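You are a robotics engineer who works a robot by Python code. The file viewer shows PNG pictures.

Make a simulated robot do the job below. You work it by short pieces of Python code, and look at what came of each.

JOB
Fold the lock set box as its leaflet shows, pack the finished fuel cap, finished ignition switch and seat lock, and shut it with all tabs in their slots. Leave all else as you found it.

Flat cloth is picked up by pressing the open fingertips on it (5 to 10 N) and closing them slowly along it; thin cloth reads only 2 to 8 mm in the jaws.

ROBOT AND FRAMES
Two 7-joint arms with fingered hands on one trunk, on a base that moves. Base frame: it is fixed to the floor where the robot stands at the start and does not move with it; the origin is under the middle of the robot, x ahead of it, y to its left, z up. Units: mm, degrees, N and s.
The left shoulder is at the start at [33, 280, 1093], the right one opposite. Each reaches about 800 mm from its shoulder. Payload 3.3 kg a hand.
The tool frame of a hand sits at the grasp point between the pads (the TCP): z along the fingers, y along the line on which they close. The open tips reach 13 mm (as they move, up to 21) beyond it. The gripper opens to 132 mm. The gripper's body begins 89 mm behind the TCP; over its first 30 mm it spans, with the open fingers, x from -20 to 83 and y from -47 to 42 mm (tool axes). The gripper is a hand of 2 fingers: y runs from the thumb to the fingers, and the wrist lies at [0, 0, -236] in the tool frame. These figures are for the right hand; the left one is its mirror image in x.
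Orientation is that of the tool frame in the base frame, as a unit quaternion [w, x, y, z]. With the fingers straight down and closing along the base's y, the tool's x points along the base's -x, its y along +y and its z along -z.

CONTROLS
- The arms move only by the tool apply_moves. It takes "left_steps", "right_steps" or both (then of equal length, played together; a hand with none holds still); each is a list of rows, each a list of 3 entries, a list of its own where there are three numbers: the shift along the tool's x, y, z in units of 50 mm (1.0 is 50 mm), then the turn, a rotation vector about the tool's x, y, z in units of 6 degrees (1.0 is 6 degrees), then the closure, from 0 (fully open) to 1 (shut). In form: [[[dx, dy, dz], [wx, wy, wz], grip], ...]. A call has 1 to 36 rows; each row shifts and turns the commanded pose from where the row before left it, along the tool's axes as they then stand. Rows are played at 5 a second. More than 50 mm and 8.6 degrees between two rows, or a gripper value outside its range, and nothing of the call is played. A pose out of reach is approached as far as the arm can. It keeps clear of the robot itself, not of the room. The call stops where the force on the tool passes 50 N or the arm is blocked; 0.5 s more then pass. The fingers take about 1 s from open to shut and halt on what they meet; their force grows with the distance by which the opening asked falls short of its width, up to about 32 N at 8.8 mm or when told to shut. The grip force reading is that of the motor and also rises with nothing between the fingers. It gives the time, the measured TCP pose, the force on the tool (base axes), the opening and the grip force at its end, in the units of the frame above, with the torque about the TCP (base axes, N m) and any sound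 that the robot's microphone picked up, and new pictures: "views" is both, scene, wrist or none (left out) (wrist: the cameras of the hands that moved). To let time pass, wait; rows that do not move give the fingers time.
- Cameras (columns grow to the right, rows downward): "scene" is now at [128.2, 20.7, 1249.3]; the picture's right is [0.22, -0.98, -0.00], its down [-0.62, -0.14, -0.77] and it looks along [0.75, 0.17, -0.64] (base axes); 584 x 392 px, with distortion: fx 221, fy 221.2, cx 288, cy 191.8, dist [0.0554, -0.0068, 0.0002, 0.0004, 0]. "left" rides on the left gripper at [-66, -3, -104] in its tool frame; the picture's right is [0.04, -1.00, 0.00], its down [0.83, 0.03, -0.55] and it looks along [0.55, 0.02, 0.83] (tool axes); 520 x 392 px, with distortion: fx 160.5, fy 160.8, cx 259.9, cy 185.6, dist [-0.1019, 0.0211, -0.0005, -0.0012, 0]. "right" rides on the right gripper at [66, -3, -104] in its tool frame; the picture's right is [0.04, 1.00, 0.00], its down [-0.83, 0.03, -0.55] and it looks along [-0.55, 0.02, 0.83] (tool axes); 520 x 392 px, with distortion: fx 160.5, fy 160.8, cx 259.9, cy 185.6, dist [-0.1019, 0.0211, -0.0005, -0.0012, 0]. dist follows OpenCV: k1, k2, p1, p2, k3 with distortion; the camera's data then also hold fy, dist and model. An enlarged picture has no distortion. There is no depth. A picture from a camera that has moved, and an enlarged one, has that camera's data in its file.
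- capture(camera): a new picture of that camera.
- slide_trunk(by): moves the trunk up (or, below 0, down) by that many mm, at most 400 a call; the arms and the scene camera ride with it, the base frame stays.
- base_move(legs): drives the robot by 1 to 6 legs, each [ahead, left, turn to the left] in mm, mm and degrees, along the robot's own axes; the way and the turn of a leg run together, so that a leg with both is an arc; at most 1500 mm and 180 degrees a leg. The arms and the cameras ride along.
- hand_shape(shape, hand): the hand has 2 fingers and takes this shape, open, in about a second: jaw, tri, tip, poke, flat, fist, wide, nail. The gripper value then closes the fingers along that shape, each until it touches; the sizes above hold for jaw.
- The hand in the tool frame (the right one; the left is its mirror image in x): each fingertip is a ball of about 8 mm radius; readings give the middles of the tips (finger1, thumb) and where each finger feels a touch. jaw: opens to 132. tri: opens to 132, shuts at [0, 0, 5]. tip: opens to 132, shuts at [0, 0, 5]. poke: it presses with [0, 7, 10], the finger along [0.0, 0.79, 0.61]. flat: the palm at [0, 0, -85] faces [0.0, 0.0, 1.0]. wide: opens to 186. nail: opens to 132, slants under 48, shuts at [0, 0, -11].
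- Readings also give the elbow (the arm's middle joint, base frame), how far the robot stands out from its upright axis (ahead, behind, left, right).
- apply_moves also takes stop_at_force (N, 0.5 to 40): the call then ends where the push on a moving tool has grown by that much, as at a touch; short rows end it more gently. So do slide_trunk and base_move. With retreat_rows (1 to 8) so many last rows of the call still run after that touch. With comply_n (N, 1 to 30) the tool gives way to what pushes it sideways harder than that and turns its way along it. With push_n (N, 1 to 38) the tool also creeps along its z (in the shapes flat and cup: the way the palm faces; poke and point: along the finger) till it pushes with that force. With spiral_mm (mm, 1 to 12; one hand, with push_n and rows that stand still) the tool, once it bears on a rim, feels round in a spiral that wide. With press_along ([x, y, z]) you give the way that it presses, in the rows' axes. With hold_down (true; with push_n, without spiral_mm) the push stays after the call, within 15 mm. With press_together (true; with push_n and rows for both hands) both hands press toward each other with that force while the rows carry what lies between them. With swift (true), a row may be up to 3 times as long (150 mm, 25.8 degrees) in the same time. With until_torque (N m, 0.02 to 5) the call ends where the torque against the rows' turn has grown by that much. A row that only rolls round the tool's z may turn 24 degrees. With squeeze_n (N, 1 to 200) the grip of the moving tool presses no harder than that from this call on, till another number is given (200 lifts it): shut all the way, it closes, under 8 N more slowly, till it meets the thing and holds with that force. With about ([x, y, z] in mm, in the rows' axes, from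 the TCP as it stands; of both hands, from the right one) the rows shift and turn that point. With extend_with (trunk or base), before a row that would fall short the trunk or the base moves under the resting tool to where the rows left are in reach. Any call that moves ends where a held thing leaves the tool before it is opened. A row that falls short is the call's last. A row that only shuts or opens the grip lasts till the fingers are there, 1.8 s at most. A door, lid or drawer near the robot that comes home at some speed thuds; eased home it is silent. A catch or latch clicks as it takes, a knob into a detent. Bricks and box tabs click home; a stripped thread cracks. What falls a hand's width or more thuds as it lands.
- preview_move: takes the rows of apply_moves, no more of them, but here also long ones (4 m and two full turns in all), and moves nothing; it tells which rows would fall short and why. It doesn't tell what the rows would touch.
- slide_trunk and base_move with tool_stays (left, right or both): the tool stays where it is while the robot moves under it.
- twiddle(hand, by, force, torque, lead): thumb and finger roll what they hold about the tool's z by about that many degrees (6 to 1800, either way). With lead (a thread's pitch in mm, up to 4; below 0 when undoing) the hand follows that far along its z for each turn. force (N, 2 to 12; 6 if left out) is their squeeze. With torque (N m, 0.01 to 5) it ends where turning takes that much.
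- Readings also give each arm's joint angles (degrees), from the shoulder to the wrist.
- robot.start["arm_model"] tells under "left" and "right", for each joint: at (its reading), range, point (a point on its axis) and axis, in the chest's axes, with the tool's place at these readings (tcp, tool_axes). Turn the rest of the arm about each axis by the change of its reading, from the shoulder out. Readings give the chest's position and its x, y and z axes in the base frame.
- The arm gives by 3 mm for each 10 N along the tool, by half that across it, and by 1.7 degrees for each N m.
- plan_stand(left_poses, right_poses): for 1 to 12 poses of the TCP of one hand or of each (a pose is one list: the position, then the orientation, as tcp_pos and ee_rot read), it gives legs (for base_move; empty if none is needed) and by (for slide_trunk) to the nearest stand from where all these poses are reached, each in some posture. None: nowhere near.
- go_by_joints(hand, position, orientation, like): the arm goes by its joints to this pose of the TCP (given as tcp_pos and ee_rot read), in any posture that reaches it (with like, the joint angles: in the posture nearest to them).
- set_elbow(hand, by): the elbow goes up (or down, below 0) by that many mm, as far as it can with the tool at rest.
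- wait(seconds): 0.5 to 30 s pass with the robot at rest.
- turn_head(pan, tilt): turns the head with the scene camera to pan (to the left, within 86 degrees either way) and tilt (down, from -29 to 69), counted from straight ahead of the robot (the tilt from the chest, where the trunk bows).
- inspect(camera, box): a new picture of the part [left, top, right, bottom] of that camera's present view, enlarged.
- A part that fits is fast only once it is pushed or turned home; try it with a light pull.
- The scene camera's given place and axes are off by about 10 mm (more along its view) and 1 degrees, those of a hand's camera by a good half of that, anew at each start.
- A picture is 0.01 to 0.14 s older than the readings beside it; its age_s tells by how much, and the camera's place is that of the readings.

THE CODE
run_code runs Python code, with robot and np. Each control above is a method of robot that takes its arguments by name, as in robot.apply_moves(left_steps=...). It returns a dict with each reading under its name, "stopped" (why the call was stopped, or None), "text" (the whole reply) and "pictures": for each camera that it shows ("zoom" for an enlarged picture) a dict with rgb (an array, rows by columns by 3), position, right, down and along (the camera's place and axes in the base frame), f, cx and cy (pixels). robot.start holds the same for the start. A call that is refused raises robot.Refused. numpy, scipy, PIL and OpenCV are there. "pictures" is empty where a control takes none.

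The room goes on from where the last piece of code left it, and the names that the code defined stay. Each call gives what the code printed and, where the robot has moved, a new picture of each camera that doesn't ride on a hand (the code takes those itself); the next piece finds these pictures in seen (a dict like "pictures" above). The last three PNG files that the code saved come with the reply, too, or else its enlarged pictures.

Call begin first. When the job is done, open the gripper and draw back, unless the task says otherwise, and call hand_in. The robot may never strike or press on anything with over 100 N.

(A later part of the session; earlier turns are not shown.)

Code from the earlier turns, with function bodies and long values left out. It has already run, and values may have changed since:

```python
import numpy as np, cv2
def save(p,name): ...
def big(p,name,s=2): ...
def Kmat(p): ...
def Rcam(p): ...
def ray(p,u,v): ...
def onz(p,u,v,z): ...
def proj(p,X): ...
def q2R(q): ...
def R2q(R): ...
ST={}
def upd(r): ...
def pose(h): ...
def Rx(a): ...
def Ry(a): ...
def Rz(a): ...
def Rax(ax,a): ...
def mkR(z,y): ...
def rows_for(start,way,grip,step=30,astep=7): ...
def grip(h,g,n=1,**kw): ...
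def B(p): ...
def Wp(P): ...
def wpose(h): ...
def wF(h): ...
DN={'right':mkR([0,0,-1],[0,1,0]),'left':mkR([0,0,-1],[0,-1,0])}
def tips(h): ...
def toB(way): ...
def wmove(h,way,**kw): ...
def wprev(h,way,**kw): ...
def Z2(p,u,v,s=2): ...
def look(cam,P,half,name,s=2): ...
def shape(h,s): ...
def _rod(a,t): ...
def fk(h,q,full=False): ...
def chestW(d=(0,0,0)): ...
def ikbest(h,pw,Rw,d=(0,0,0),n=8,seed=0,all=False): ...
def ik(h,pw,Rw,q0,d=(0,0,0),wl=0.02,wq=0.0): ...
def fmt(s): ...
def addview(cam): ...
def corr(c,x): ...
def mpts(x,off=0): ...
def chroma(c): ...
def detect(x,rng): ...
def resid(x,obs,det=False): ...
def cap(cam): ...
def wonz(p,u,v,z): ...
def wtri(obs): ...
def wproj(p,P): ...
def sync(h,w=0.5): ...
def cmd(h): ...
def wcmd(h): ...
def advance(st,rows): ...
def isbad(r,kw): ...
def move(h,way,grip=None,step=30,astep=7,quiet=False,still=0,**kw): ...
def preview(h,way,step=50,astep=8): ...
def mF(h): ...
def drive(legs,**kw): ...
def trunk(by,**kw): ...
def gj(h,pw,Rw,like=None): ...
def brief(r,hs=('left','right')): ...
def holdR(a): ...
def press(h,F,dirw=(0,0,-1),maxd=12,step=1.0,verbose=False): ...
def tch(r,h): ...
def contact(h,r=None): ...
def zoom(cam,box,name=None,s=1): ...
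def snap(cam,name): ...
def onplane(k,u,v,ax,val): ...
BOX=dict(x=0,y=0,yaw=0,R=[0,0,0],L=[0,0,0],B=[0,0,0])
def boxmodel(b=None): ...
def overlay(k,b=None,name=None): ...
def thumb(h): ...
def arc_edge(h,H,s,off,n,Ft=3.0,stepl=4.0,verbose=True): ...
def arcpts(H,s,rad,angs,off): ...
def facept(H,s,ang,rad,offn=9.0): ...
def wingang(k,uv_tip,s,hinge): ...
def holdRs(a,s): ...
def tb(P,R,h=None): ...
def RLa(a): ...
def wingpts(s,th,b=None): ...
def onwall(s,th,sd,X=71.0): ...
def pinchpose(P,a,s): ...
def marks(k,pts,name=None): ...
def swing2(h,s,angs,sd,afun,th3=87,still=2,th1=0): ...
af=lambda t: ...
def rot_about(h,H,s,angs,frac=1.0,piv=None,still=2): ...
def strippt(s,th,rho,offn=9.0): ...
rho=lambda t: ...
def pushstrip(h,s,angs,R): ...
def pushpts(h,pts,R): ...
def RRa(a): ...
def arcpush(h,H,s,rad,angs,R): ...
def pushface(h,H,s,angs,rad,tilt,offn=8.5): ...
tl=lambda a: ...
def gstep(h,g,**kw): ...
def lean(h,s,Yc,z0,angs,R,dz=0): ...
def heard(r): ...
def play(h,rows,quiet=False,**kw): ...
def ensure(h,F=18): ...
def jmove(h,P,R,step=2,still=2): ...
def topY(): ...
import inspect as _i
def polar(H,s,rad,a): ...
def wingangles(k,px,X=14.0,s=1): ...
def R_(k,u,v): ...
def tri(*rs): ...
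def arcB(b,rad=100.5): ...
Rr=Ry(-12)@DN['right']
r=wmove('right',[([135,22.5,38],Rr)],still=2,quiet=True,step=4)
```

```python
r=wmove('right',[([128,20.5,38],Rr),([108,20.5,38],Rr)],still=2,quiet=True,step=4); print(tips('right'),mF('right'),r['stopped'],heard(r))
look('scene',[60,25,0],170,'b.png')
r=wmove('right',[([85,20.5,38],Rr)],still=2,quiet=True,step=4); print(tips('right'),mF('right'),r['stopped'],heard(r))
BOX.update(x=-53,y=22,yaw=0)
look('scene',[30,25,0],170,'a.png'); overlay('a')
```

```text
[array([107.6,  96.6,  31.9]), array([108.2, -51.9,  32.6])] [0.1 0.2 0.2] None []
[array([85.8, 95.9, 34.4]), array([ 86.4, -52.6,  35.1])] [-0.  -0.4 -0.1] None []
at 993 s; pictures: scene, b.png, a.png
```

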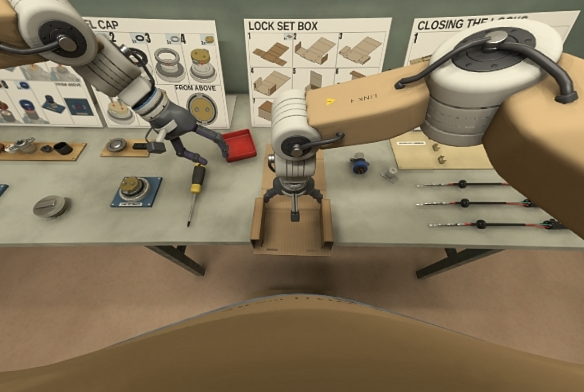

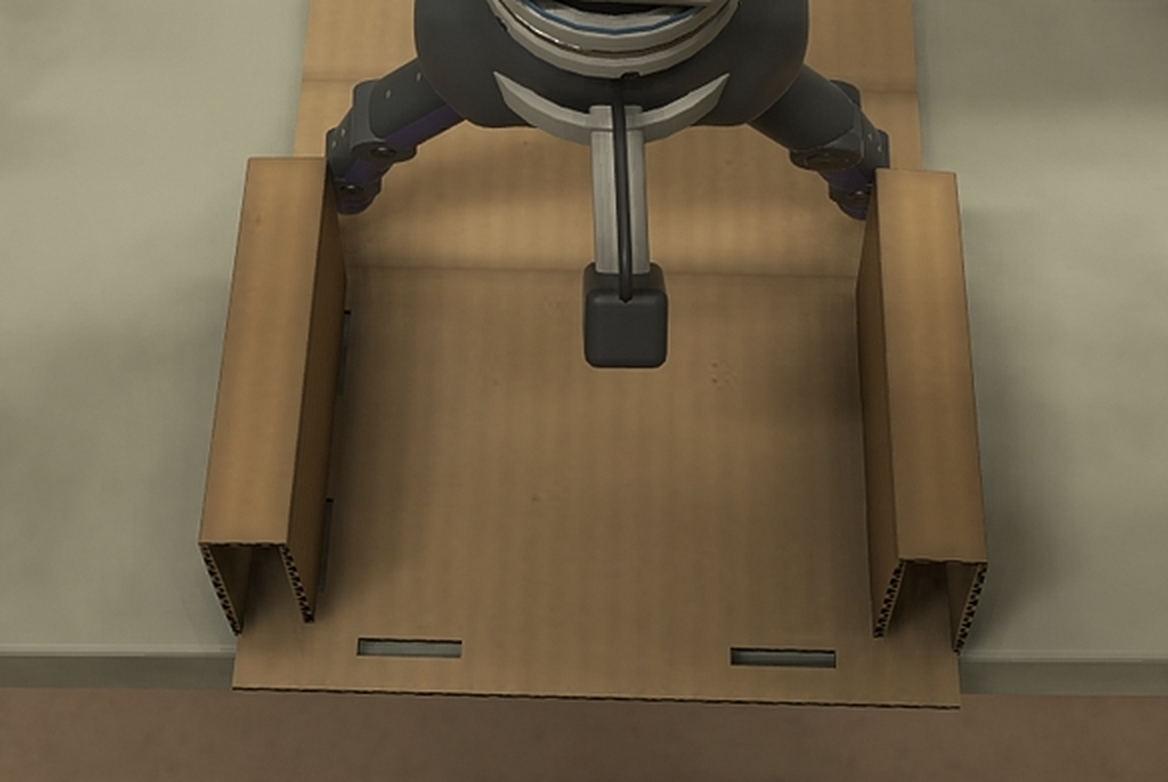

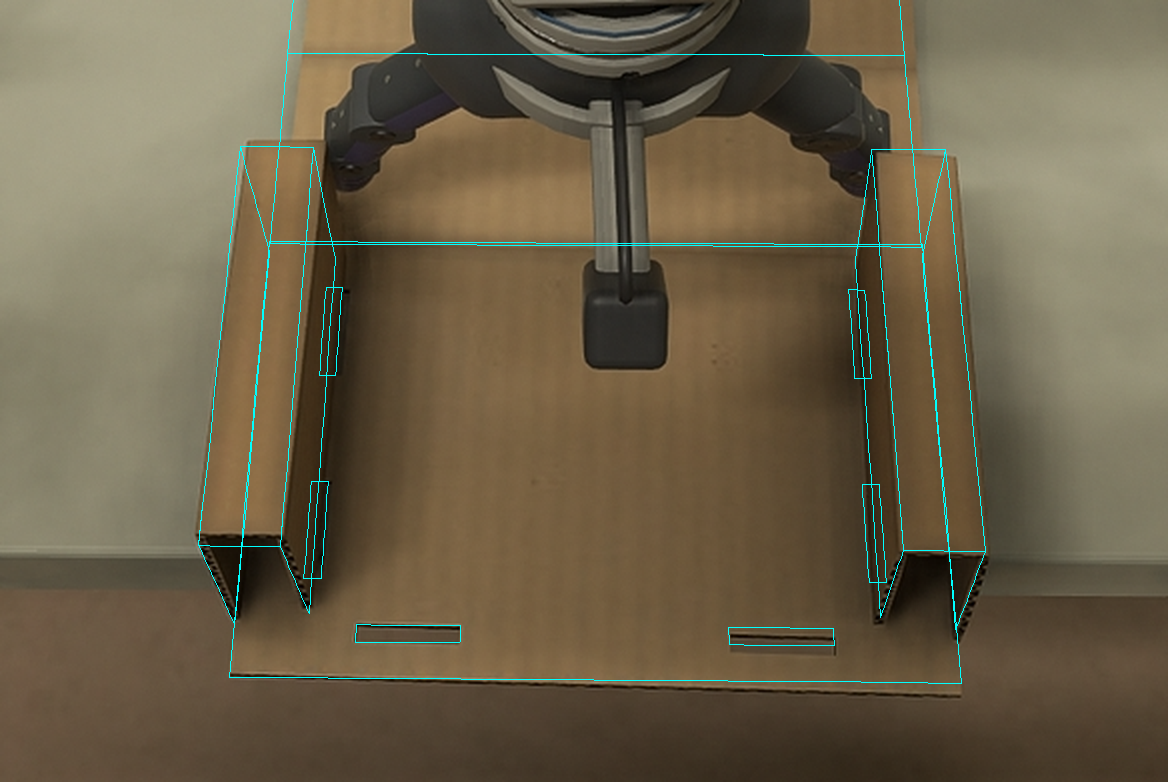

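```python
BOX.update(x=-53.5,y=21.8,yaw=-1.1)
r=wmove('right',[([97,20.5,40],Rr),([97,20.5,110],Rr)],still=1,quiet=True,step=10); print(heard(r))
r=grip('right',1.0,n=3,quiet=True)
Rk=holdRs(17,1)
x=wprev('right',[([20,10,120],Rk),([-47,22,100],Rk),([-47,22,10],Rk)])
r=grip('left',0.45,n=2,quiet=True); print(ST['left_fingertips'])
RL=RLa(60)
x=wprev('left',[tb([170,200,110],RLa(45),'left'),tb([185,150,60],RL,'left'),tb([185,135,12],RL,'left'),tb([185,100,12],RL,'left')])
```

```text
[]
every row is in reach
right fingertips at the last pose, as now bent (base frame): [[536.0, 91.0, 805.0], [546.0, 92.0, 806.0]]
[[-0.3, 44.8, 4.5], [-0.6, -44.7, 4.9]]
every row is in reach
left fingertips at the last pose, as now bent (base frame): [[772.0, 139.0, 889.0], [768.0, 183.0, 812.0]]
at 1003 s; pictures: scene
```

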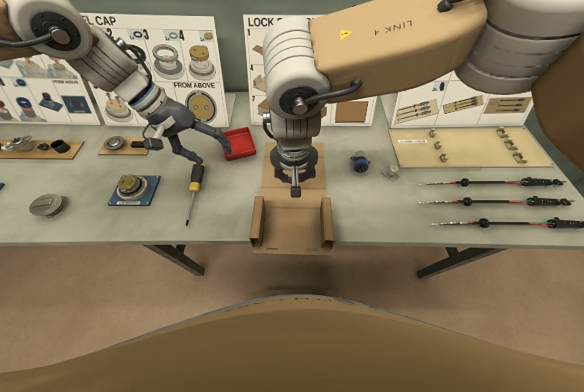

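```python
TBL=np.array([-0.5,-44.7,4.9])
def tL(P,R): return (np.array(P,float)-R@TBL,R)
r=wmove('right',[([20,10,125],Rk),([-47,23,100],Rk),([-47,23,28],Rk)],still=2,quiet=True); print(tips('right'),mF('right'),r['stopped'])
r=wmove('left',[tL([170,200,110],RLa(45)),tL([190,150,60],RL),tL([190,136,22],RL)],still=2,quiet=True); print(tips('left'),mF('left'),r['stopped'])
look('scene',[70,70,20],200,'a.png'); overlay('a')
look('left',[190,115,15],70,'b.png')
```

```text
[array([-50.6,  26.2,  22.9]), array([-40.9,  24.7,  24.9])] [0.2 0.2 0. ] None
[array([190.9,  93.7, 100.3]), array([190.5, 137.9,  22.5])] [ 0.3 -0.2  0.1] None
at 1010 s; pictures: scene, a.png, b.png
```

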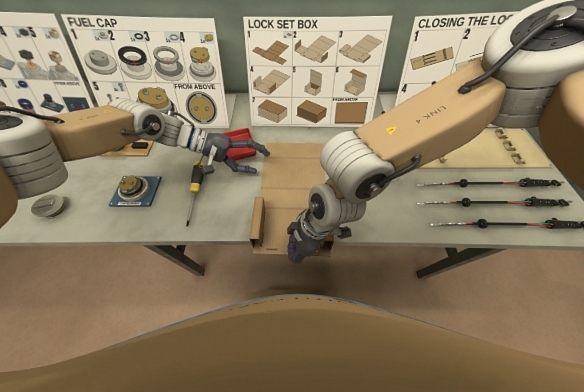

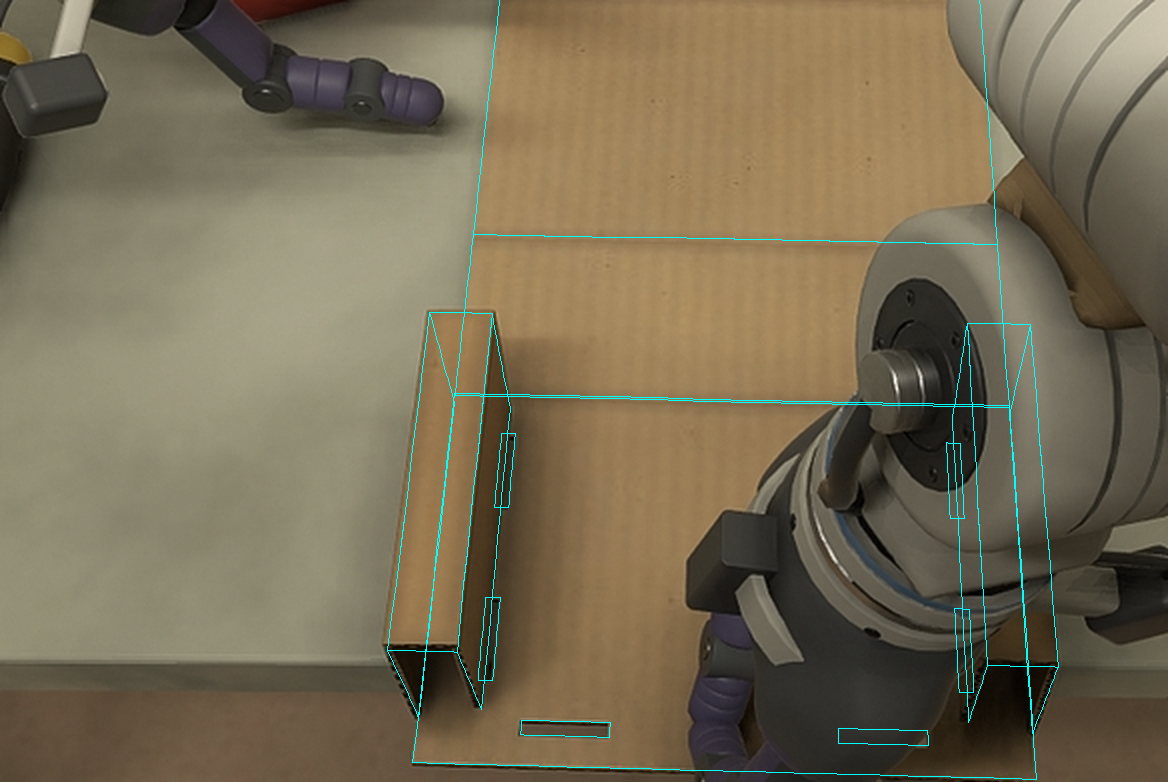

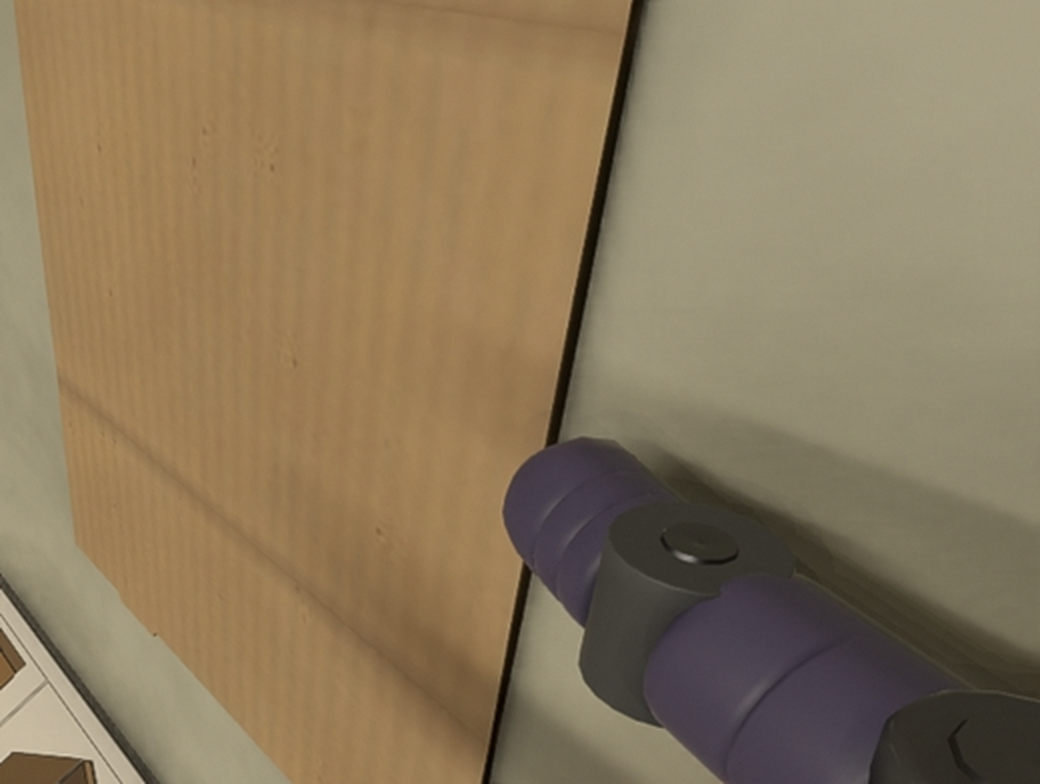

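```python
for z in (20,17,15,13,11.5):
    r=wmove('right',[([-46.5,23,z],Rk)],still=2,quiet=True,step=1.5); print(z,wpose('right')[0],mF('right'),heard(r),r['stopped'])
look('scene',[70,70,20],200,'a.png'); overlay('a')
look('left',[190,115,15],70,'b.png')
look('left',[30,115,20],100,'c.png')
```

```text
20 [-46.1  23.1  18.9] [-0.1 -0.2 -0.1] [] None
17 [-45.6  24.5  17.7] [-0.1 -0.1  1.4] [] None
15 [-45.9  24.7  15.3] [-0.4  0.2  2.2] [] None
13 [-46.   25.   13.5] [-0.4  0.4  2.6] [] None
11.5 [-46.3  24.6  12.5] [-0.5  0.7  2.6] [] None
at 1015 s; pictures: scene, a.png, b.png, c.png
```

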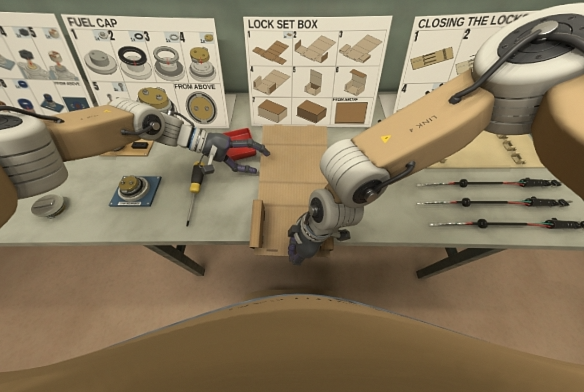

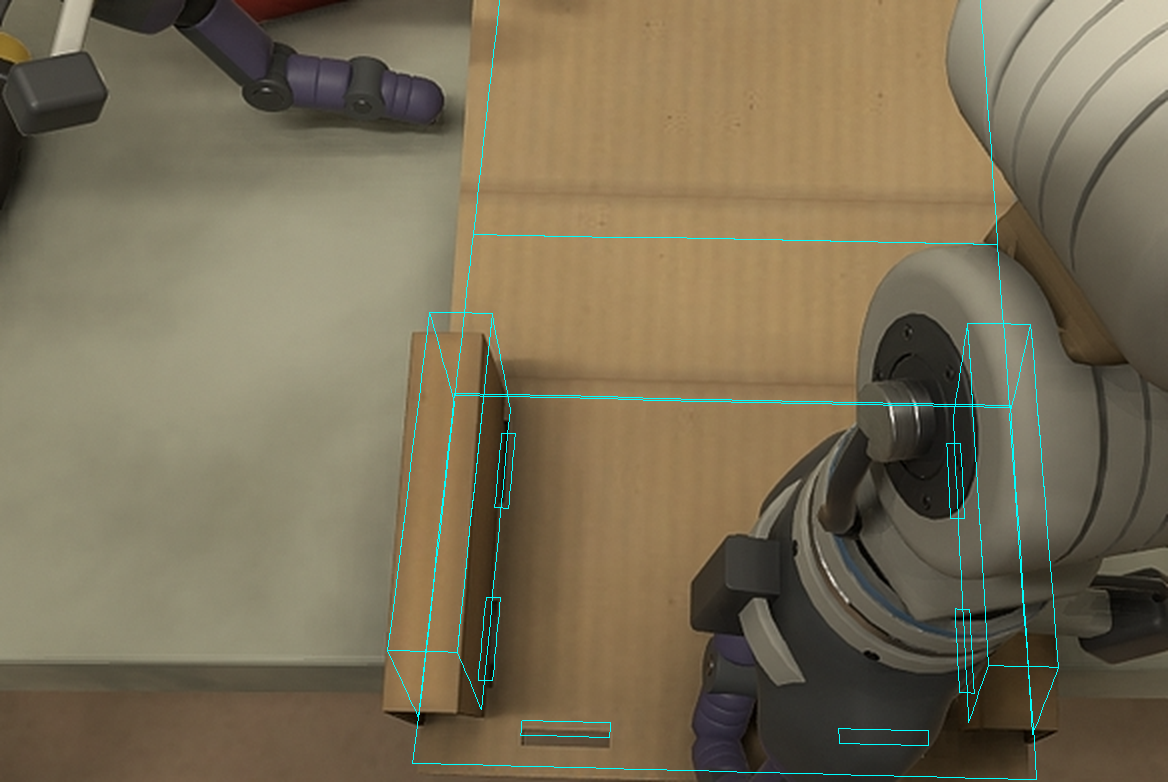

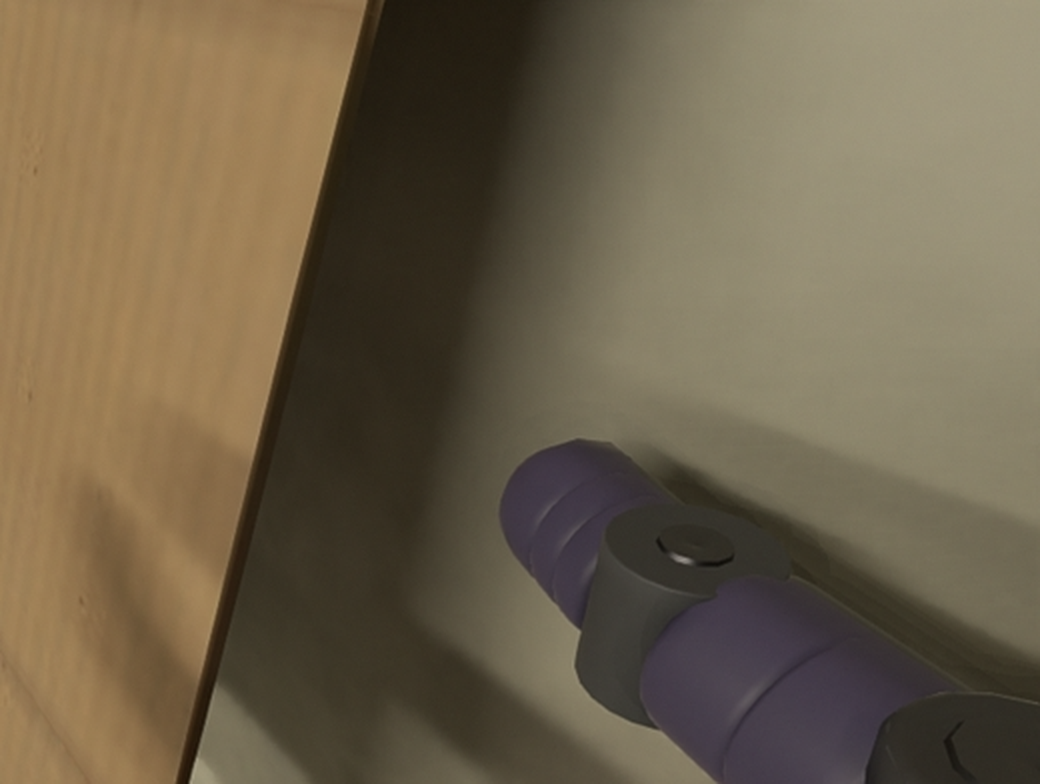

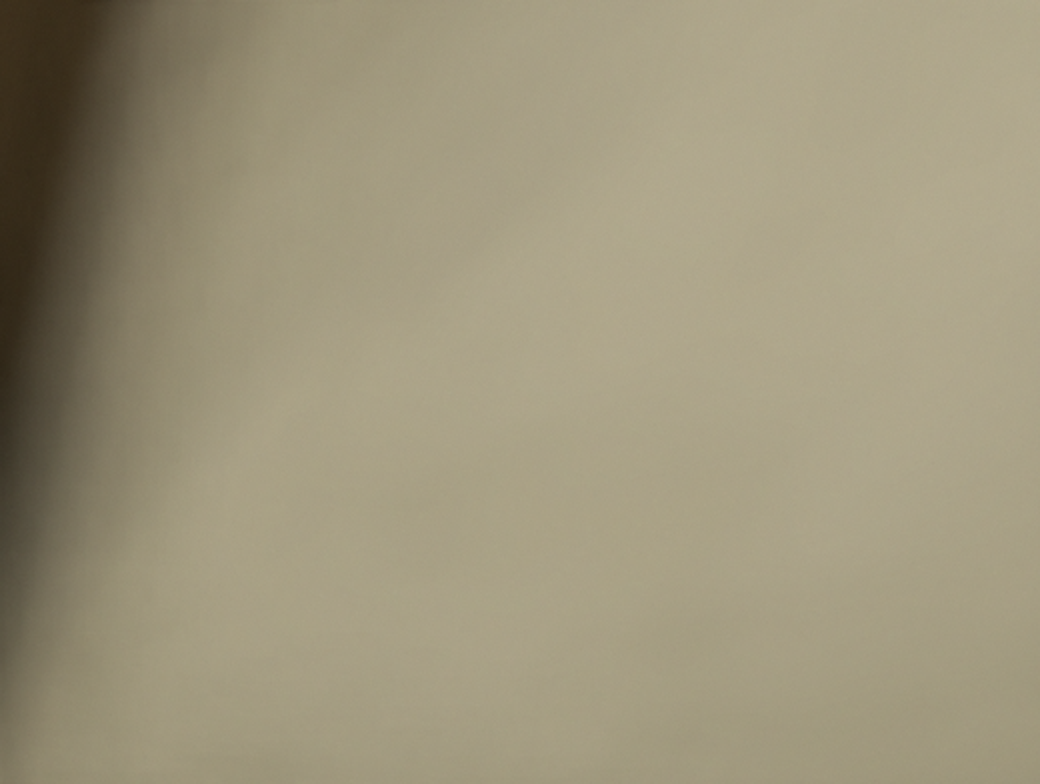

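```python
print(onplane('b',285,390,1,117.5),onplane('b',200,740,1,117.5), onplane('a',461,191,1,115))
r=wmove('left',[tL([185,130,17],RL),tL([178,88,17],RL)],still=2,quiet=True,step=8); print(tips('left'),mF('left'),mF('right'),r['stopped'],tch(r,'left'))
look('scene',[70,70,20],200,'a.png')
look('left',[180,115,25],70,'b.png')
```

```text
[176.8 117.5  51.4] [225.1 117.5  64.8] [141.8 115.   36. ]
[array([180. ,  42.6,  94.7]), array([179.8,  86.8,  16.9])] [-0.1 -0.2 -0.2] [-0.2  0.9  2.5] None
at 1017 s; pictures: scene, a.png, b.png
```

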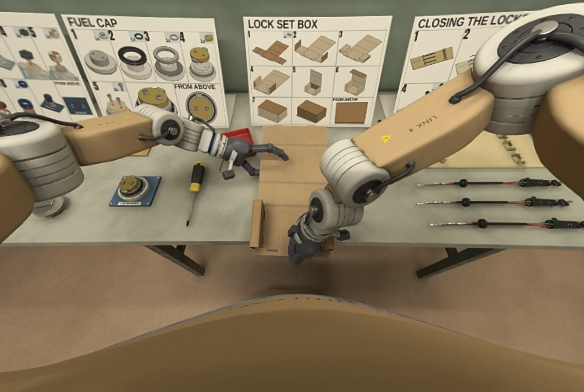

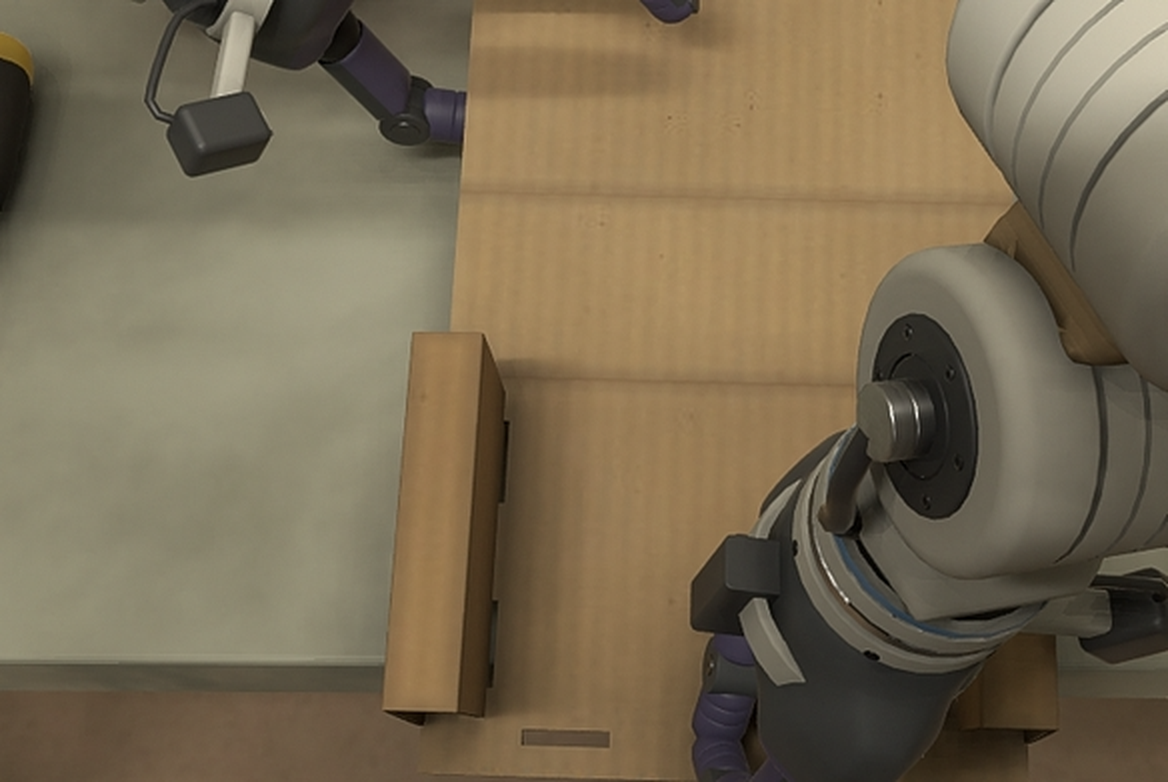

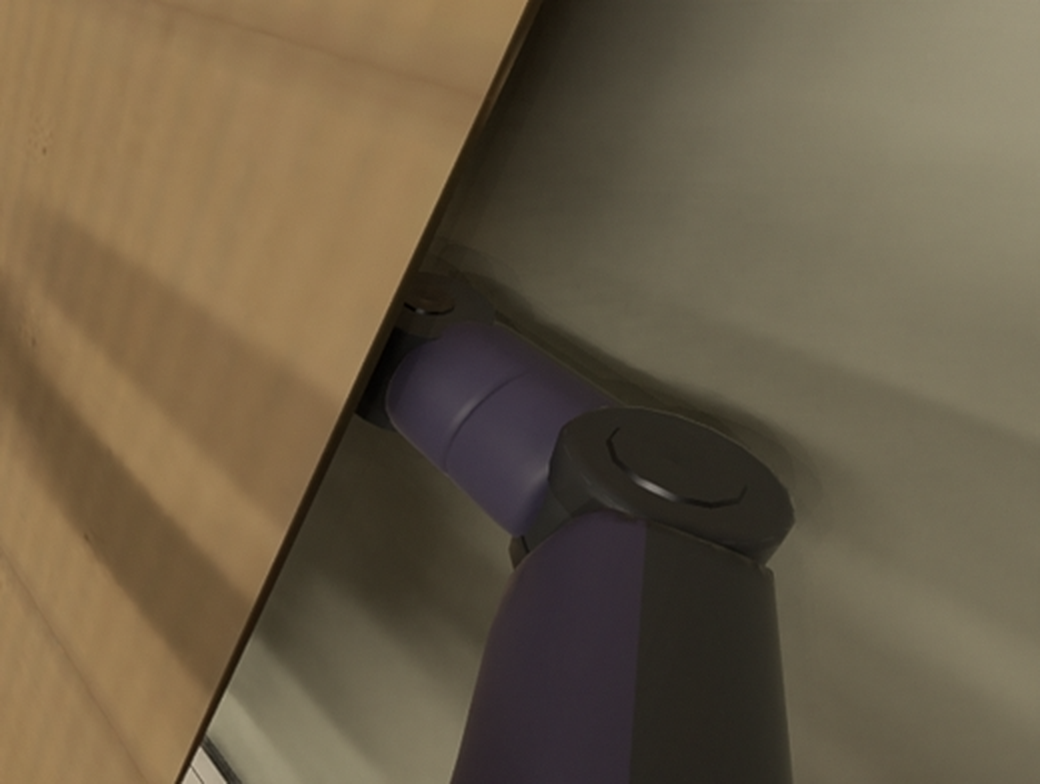

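```python
r=wmove('right',[([-46.5,23,22],Rk)],still=2,quiet=True,step=1.0); print(mF('right'),mF('left'),heard(r),r['stopped'])
Rk2=Ry(-12)@Rk
r=wmove('right',[([-44,23,40],Rk),([24,23,40],Rk2),([24,23,27],Rk2)],still=2,quiet=True,step=10); print(tips('right'),mF('right'),r['stopped'])
press('right',14,step=1.5,maxd=20)
print(mF('left'))
look('scene',[70,50,20],200,'a.png'); overlay('a')
look('left',[180,115,25],70,'b.png')
```

```text
[0.1 0.1 0.6] [ 0.5 -0.1 -0.1] [] None
[array([20.8, 25.7, 21. ]), array([29.3, 24.7, 23.9])] [ 0.  -0.2  0. ] None
R t 1031.7 W [24.6 26.3 18.1] z [0.2, 0.29, -0.94] y [-0.98, 0.0, -0.2] F [-1.2 -0.4 13.5] w 0.0 gf 31.8 J [93, -2, -123, 106, -43, -22, 12] tips [22.9 27.5 14.2] [31.1 27.3 16.2]
   > left_touch: [-, [-2.5, -45.0, -26.7]]
[-0.4  0.  -3.8]
at 1032 s; pictures: scene, a.png, b.png
```

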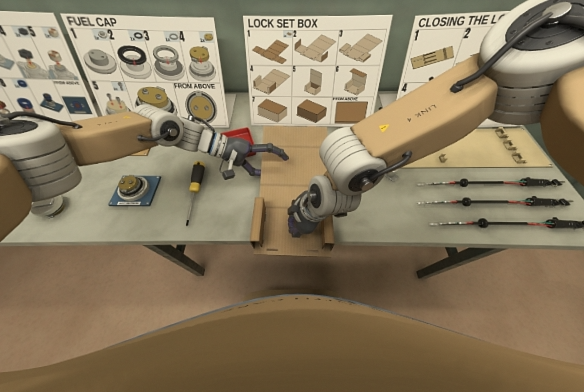

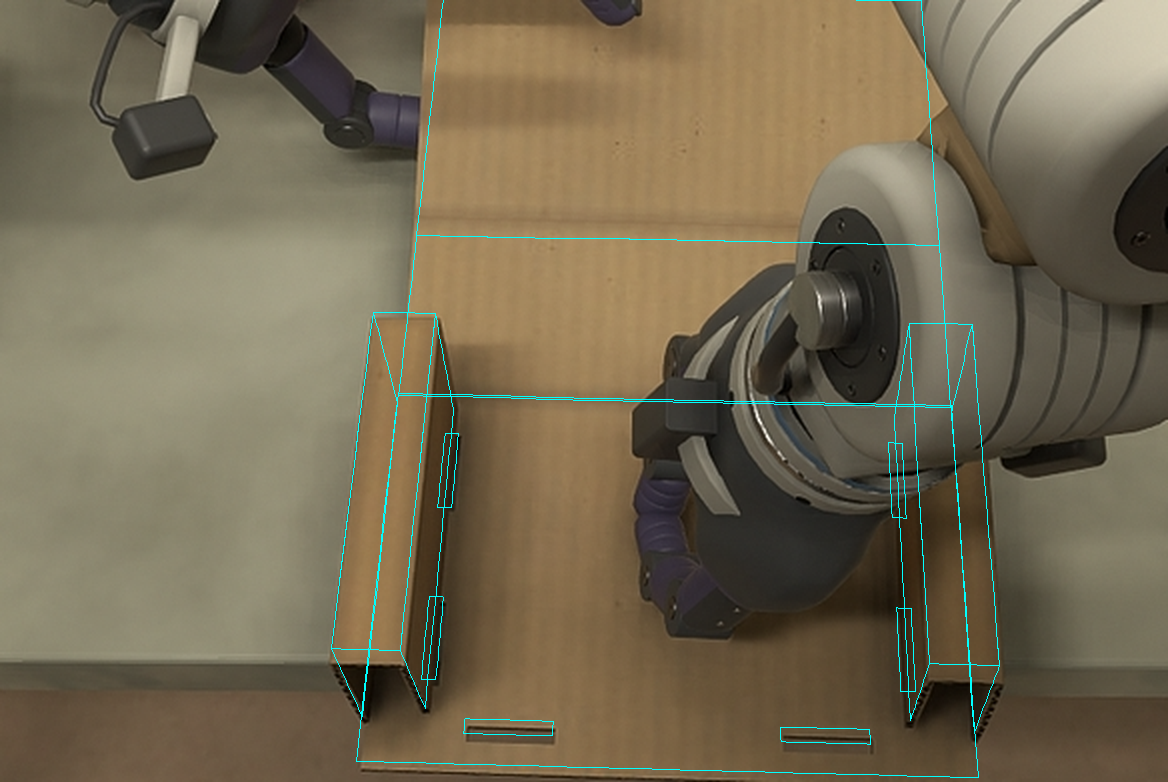

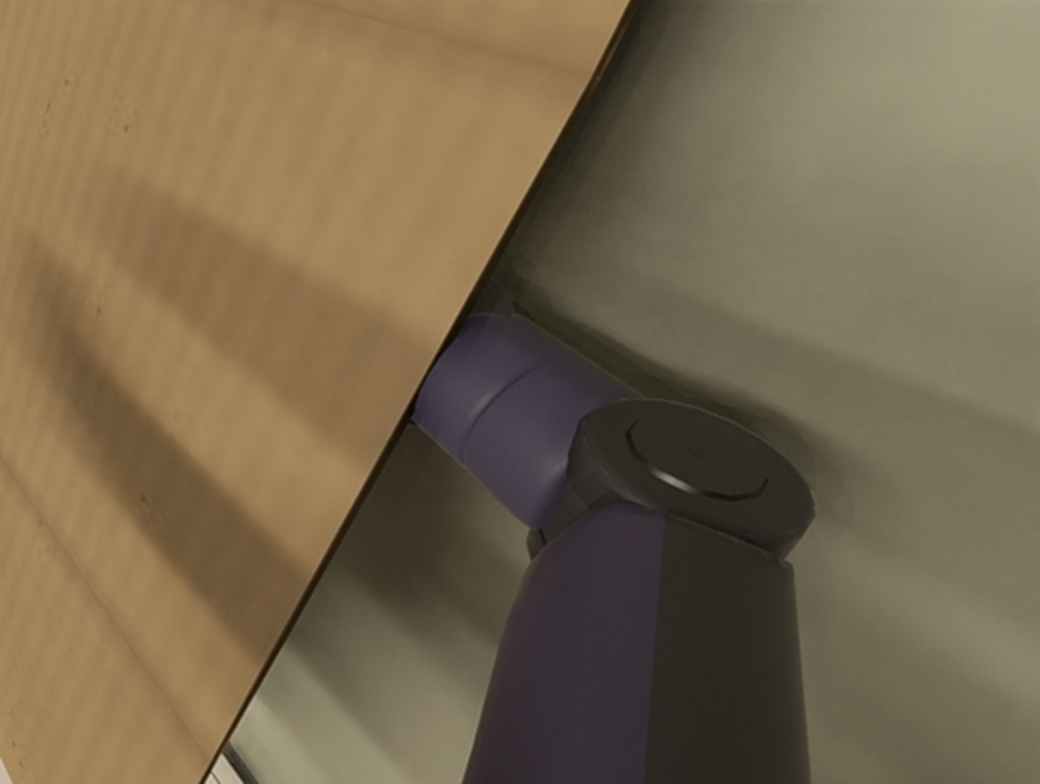

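```python
press('right',27,step=1.5,maxd=12)
HB=np.array([77.5,0,1.5])
def pB(b,rad,Y,off=9): 
    b=np.radians(b); return np.array([HB[0]+rad*np.cos(b)+off*np.sin(b),Y,HB[2]+rad*np.sin(b)-off*np.cos(b)])
print(pB(14,101,88))
for bs in ([17,20,24,28,32],[36,40,44,48]):
    r=wmove('left',[tL(pB(b,np.interp(b,[14,48],[101,90]),88),Ry(-0.5*(b-14))@RL) for b in bs],still=2,quiet=True,step=8); print(bs[-1],tips('left'),mF('left'),'hold',mF('right'),tch(r,'left'),heard(r),r['stopped'])
look('scene',[70,50,60],200,'a.png')
look('left',[130,115,70],90,'b.png')
```

```text
R t 1038.3 W [24.  25.3 13.8] z [0.2, 0.3, -0.93] y [-0.98, 0.0, -0.21] F [-3.  -0.3 28.2] w 0.0 gf 32.4 J [93, -2, -124, 106, -43, -23, 11] tips [23.1 26.2 10.5] [31.  26.  12.9]
   > left_touch: [-, [-2.7, -45.3, -28.0]]
[177.7  88.   17.2]
32 [array([151.6,  44.4, 122.3]), array([163.9,  88. ,  45.8])] [ 4.4  0.1 -1.7] hold [-3.1 -1.2 28.5] left_touch: [-, [-3.8, -45.1, -27.3]] [] None
48 [array([122.8,  44. , 140.3]), array([145.7,  87.8,  66.4])] [ 4.2  0.4 -0.7] hold [-2.3 -0.6 28.5] left_touch: [-, [-5.6, -44.9, -26.6]] [] None
at 1041 s; pictures: scene, a.png, b.png
```

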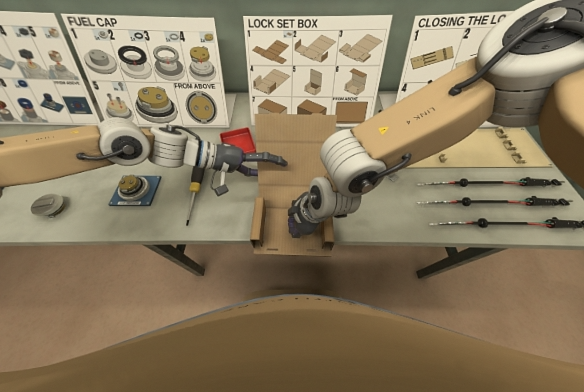

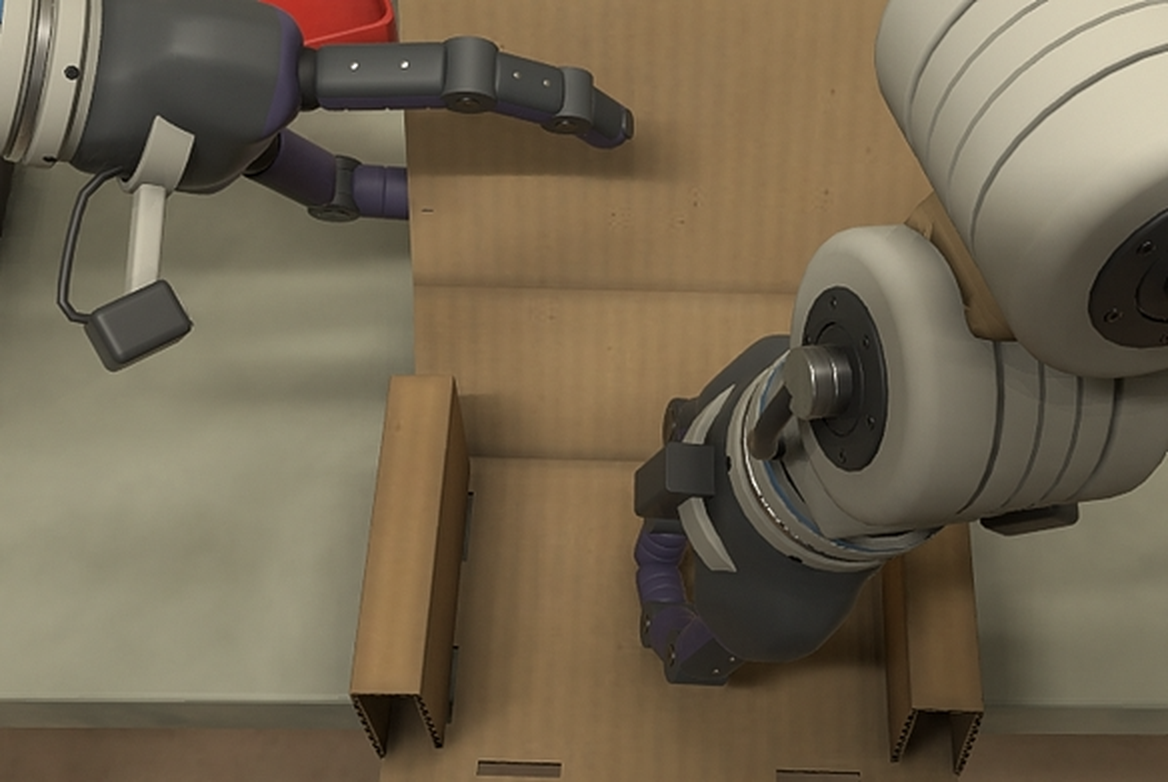

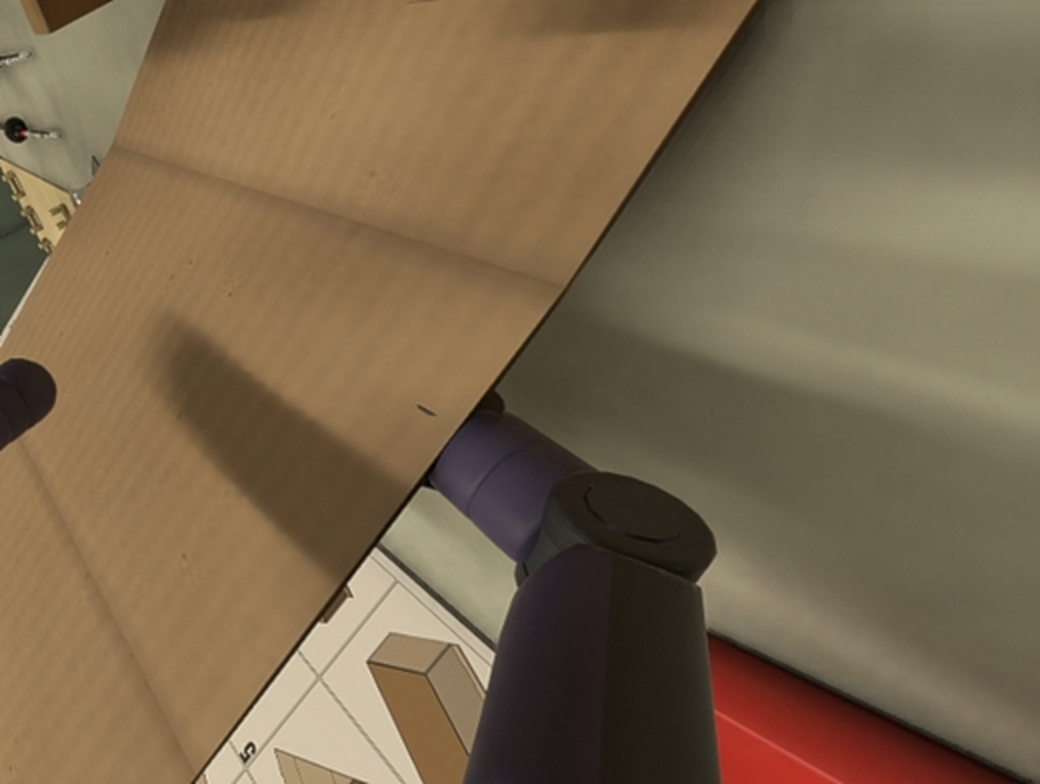

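```python
RB=lambda b: Ry(-(17+0.35*(b-48)))@RL
r=wmove('left',[tL(pB(b,90,88),RB(b)) for b in (53,58,63,68,73,78)],still=2,quiet=True,step=8); print(tips('left'),mF('left'),'hold',mF('right'),tch(r,'left'),heard(r),r['stopped'])
look('scene',[70,50,100],220,'a.png')
look('left',[85,110,70],90,'b.png')
```

```text
[array([ 71.6,  44.6, 156.7]), array([107.4,  88.6,  88.3])] [ 3.5  1.3 -1.9] hold [-2.3 -0.9 27.9] left_touch: [-, [-6.5, -47.3, -25.6]] [] None
at 1044 s; pictures: scene, a.png, b.png
```

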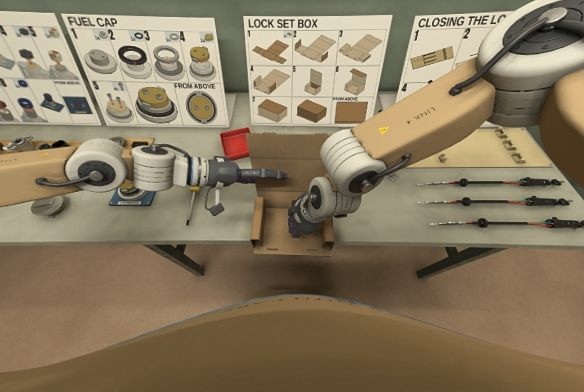

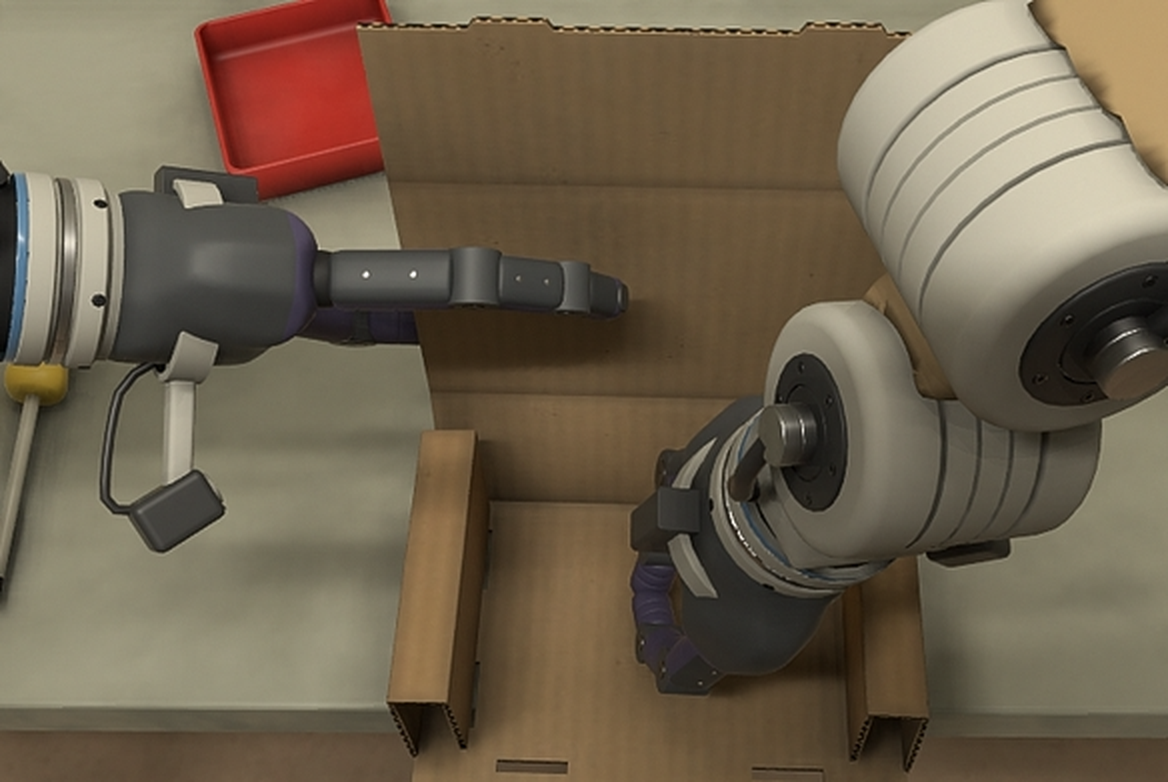

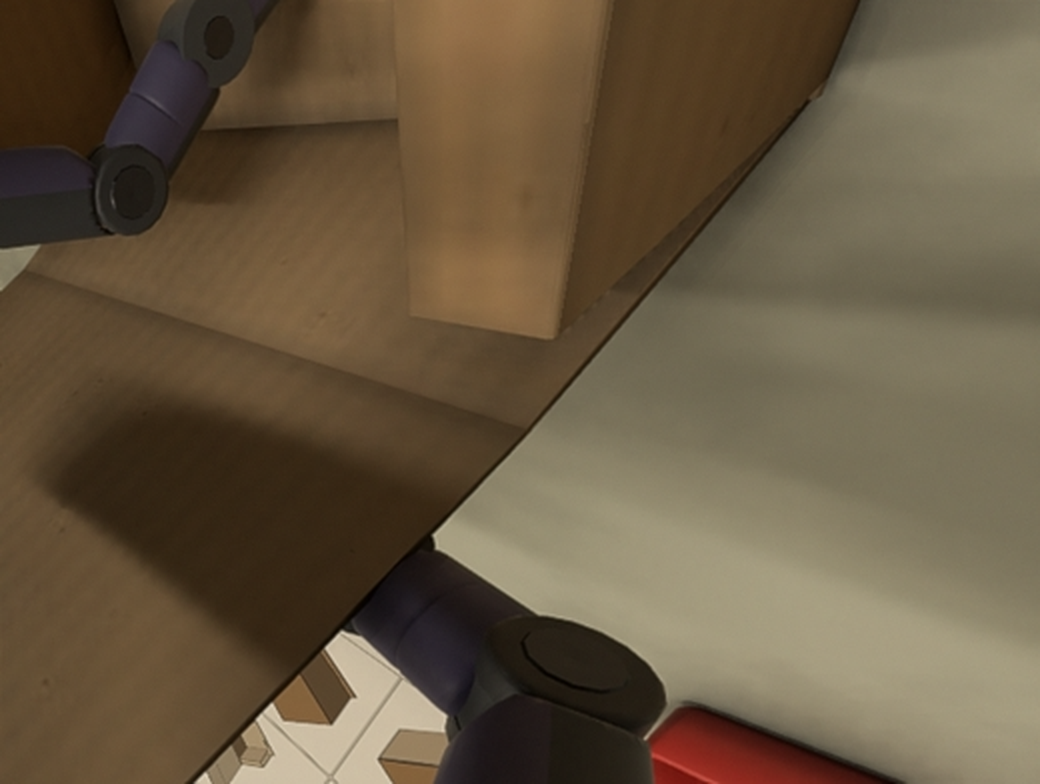

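```python
def backangles(k,px,Y=116.3,H=None):
    P=[np.array([HB[0]+1,Y,1.5]) if H is None else np.array(H)]+[onplane(k,u,v,1,Y) for u,v in px]
    out=[];prev=0
    for a,b in zip(P[:-1],P[1:]):
        d=b-a; ang=np.degrees(np.arctan2(d[2],d[0]))%360; out.append((float(round(ang-prev,1)),float(round(np.linalg.norm(d),1)))); prev=ang
    return np.round(P,1),out
print(backangles('a',[(433,394),(388,181),(358,27)]))
BOX['B']=[75,10,0]; overlay('a',name='c.png')
r=wmove('left',[tL(pB(b,90,88),RB(b)) for b in (82,85,88)],still=2,quiet=True,step=8); print(tips('left'),mF('left'),'hold',mF('right'),tch(r,'left'),tch(r,'right'),heard(r),r['stopped'])
look('scene',[70,50,100],220,'a.png')
look('left',[85,110,70],90,'b.png')
```

```text
(array([[ 78.5, 116.3,   1.5],
       [102.6, 116.3,  45.8],
       [111.1, 116.3, 172.2],
       [118.4, 116.3, 236.8]]), [(61.4, 50.4), (24.7, 126.7), (-2.6, 65.0)])
[array([ 51.1,  45.1, 159.6]), array([92. , 89.5, 93.2])] [ 3.1  0.7 -0.5] hold [-2.7 -1.1 28.4] left_touch: [-, [-7.6, -47.8, -26.0]]  [] None
at 1045 s; pictures: scene, c.png, a.png, b.png
```

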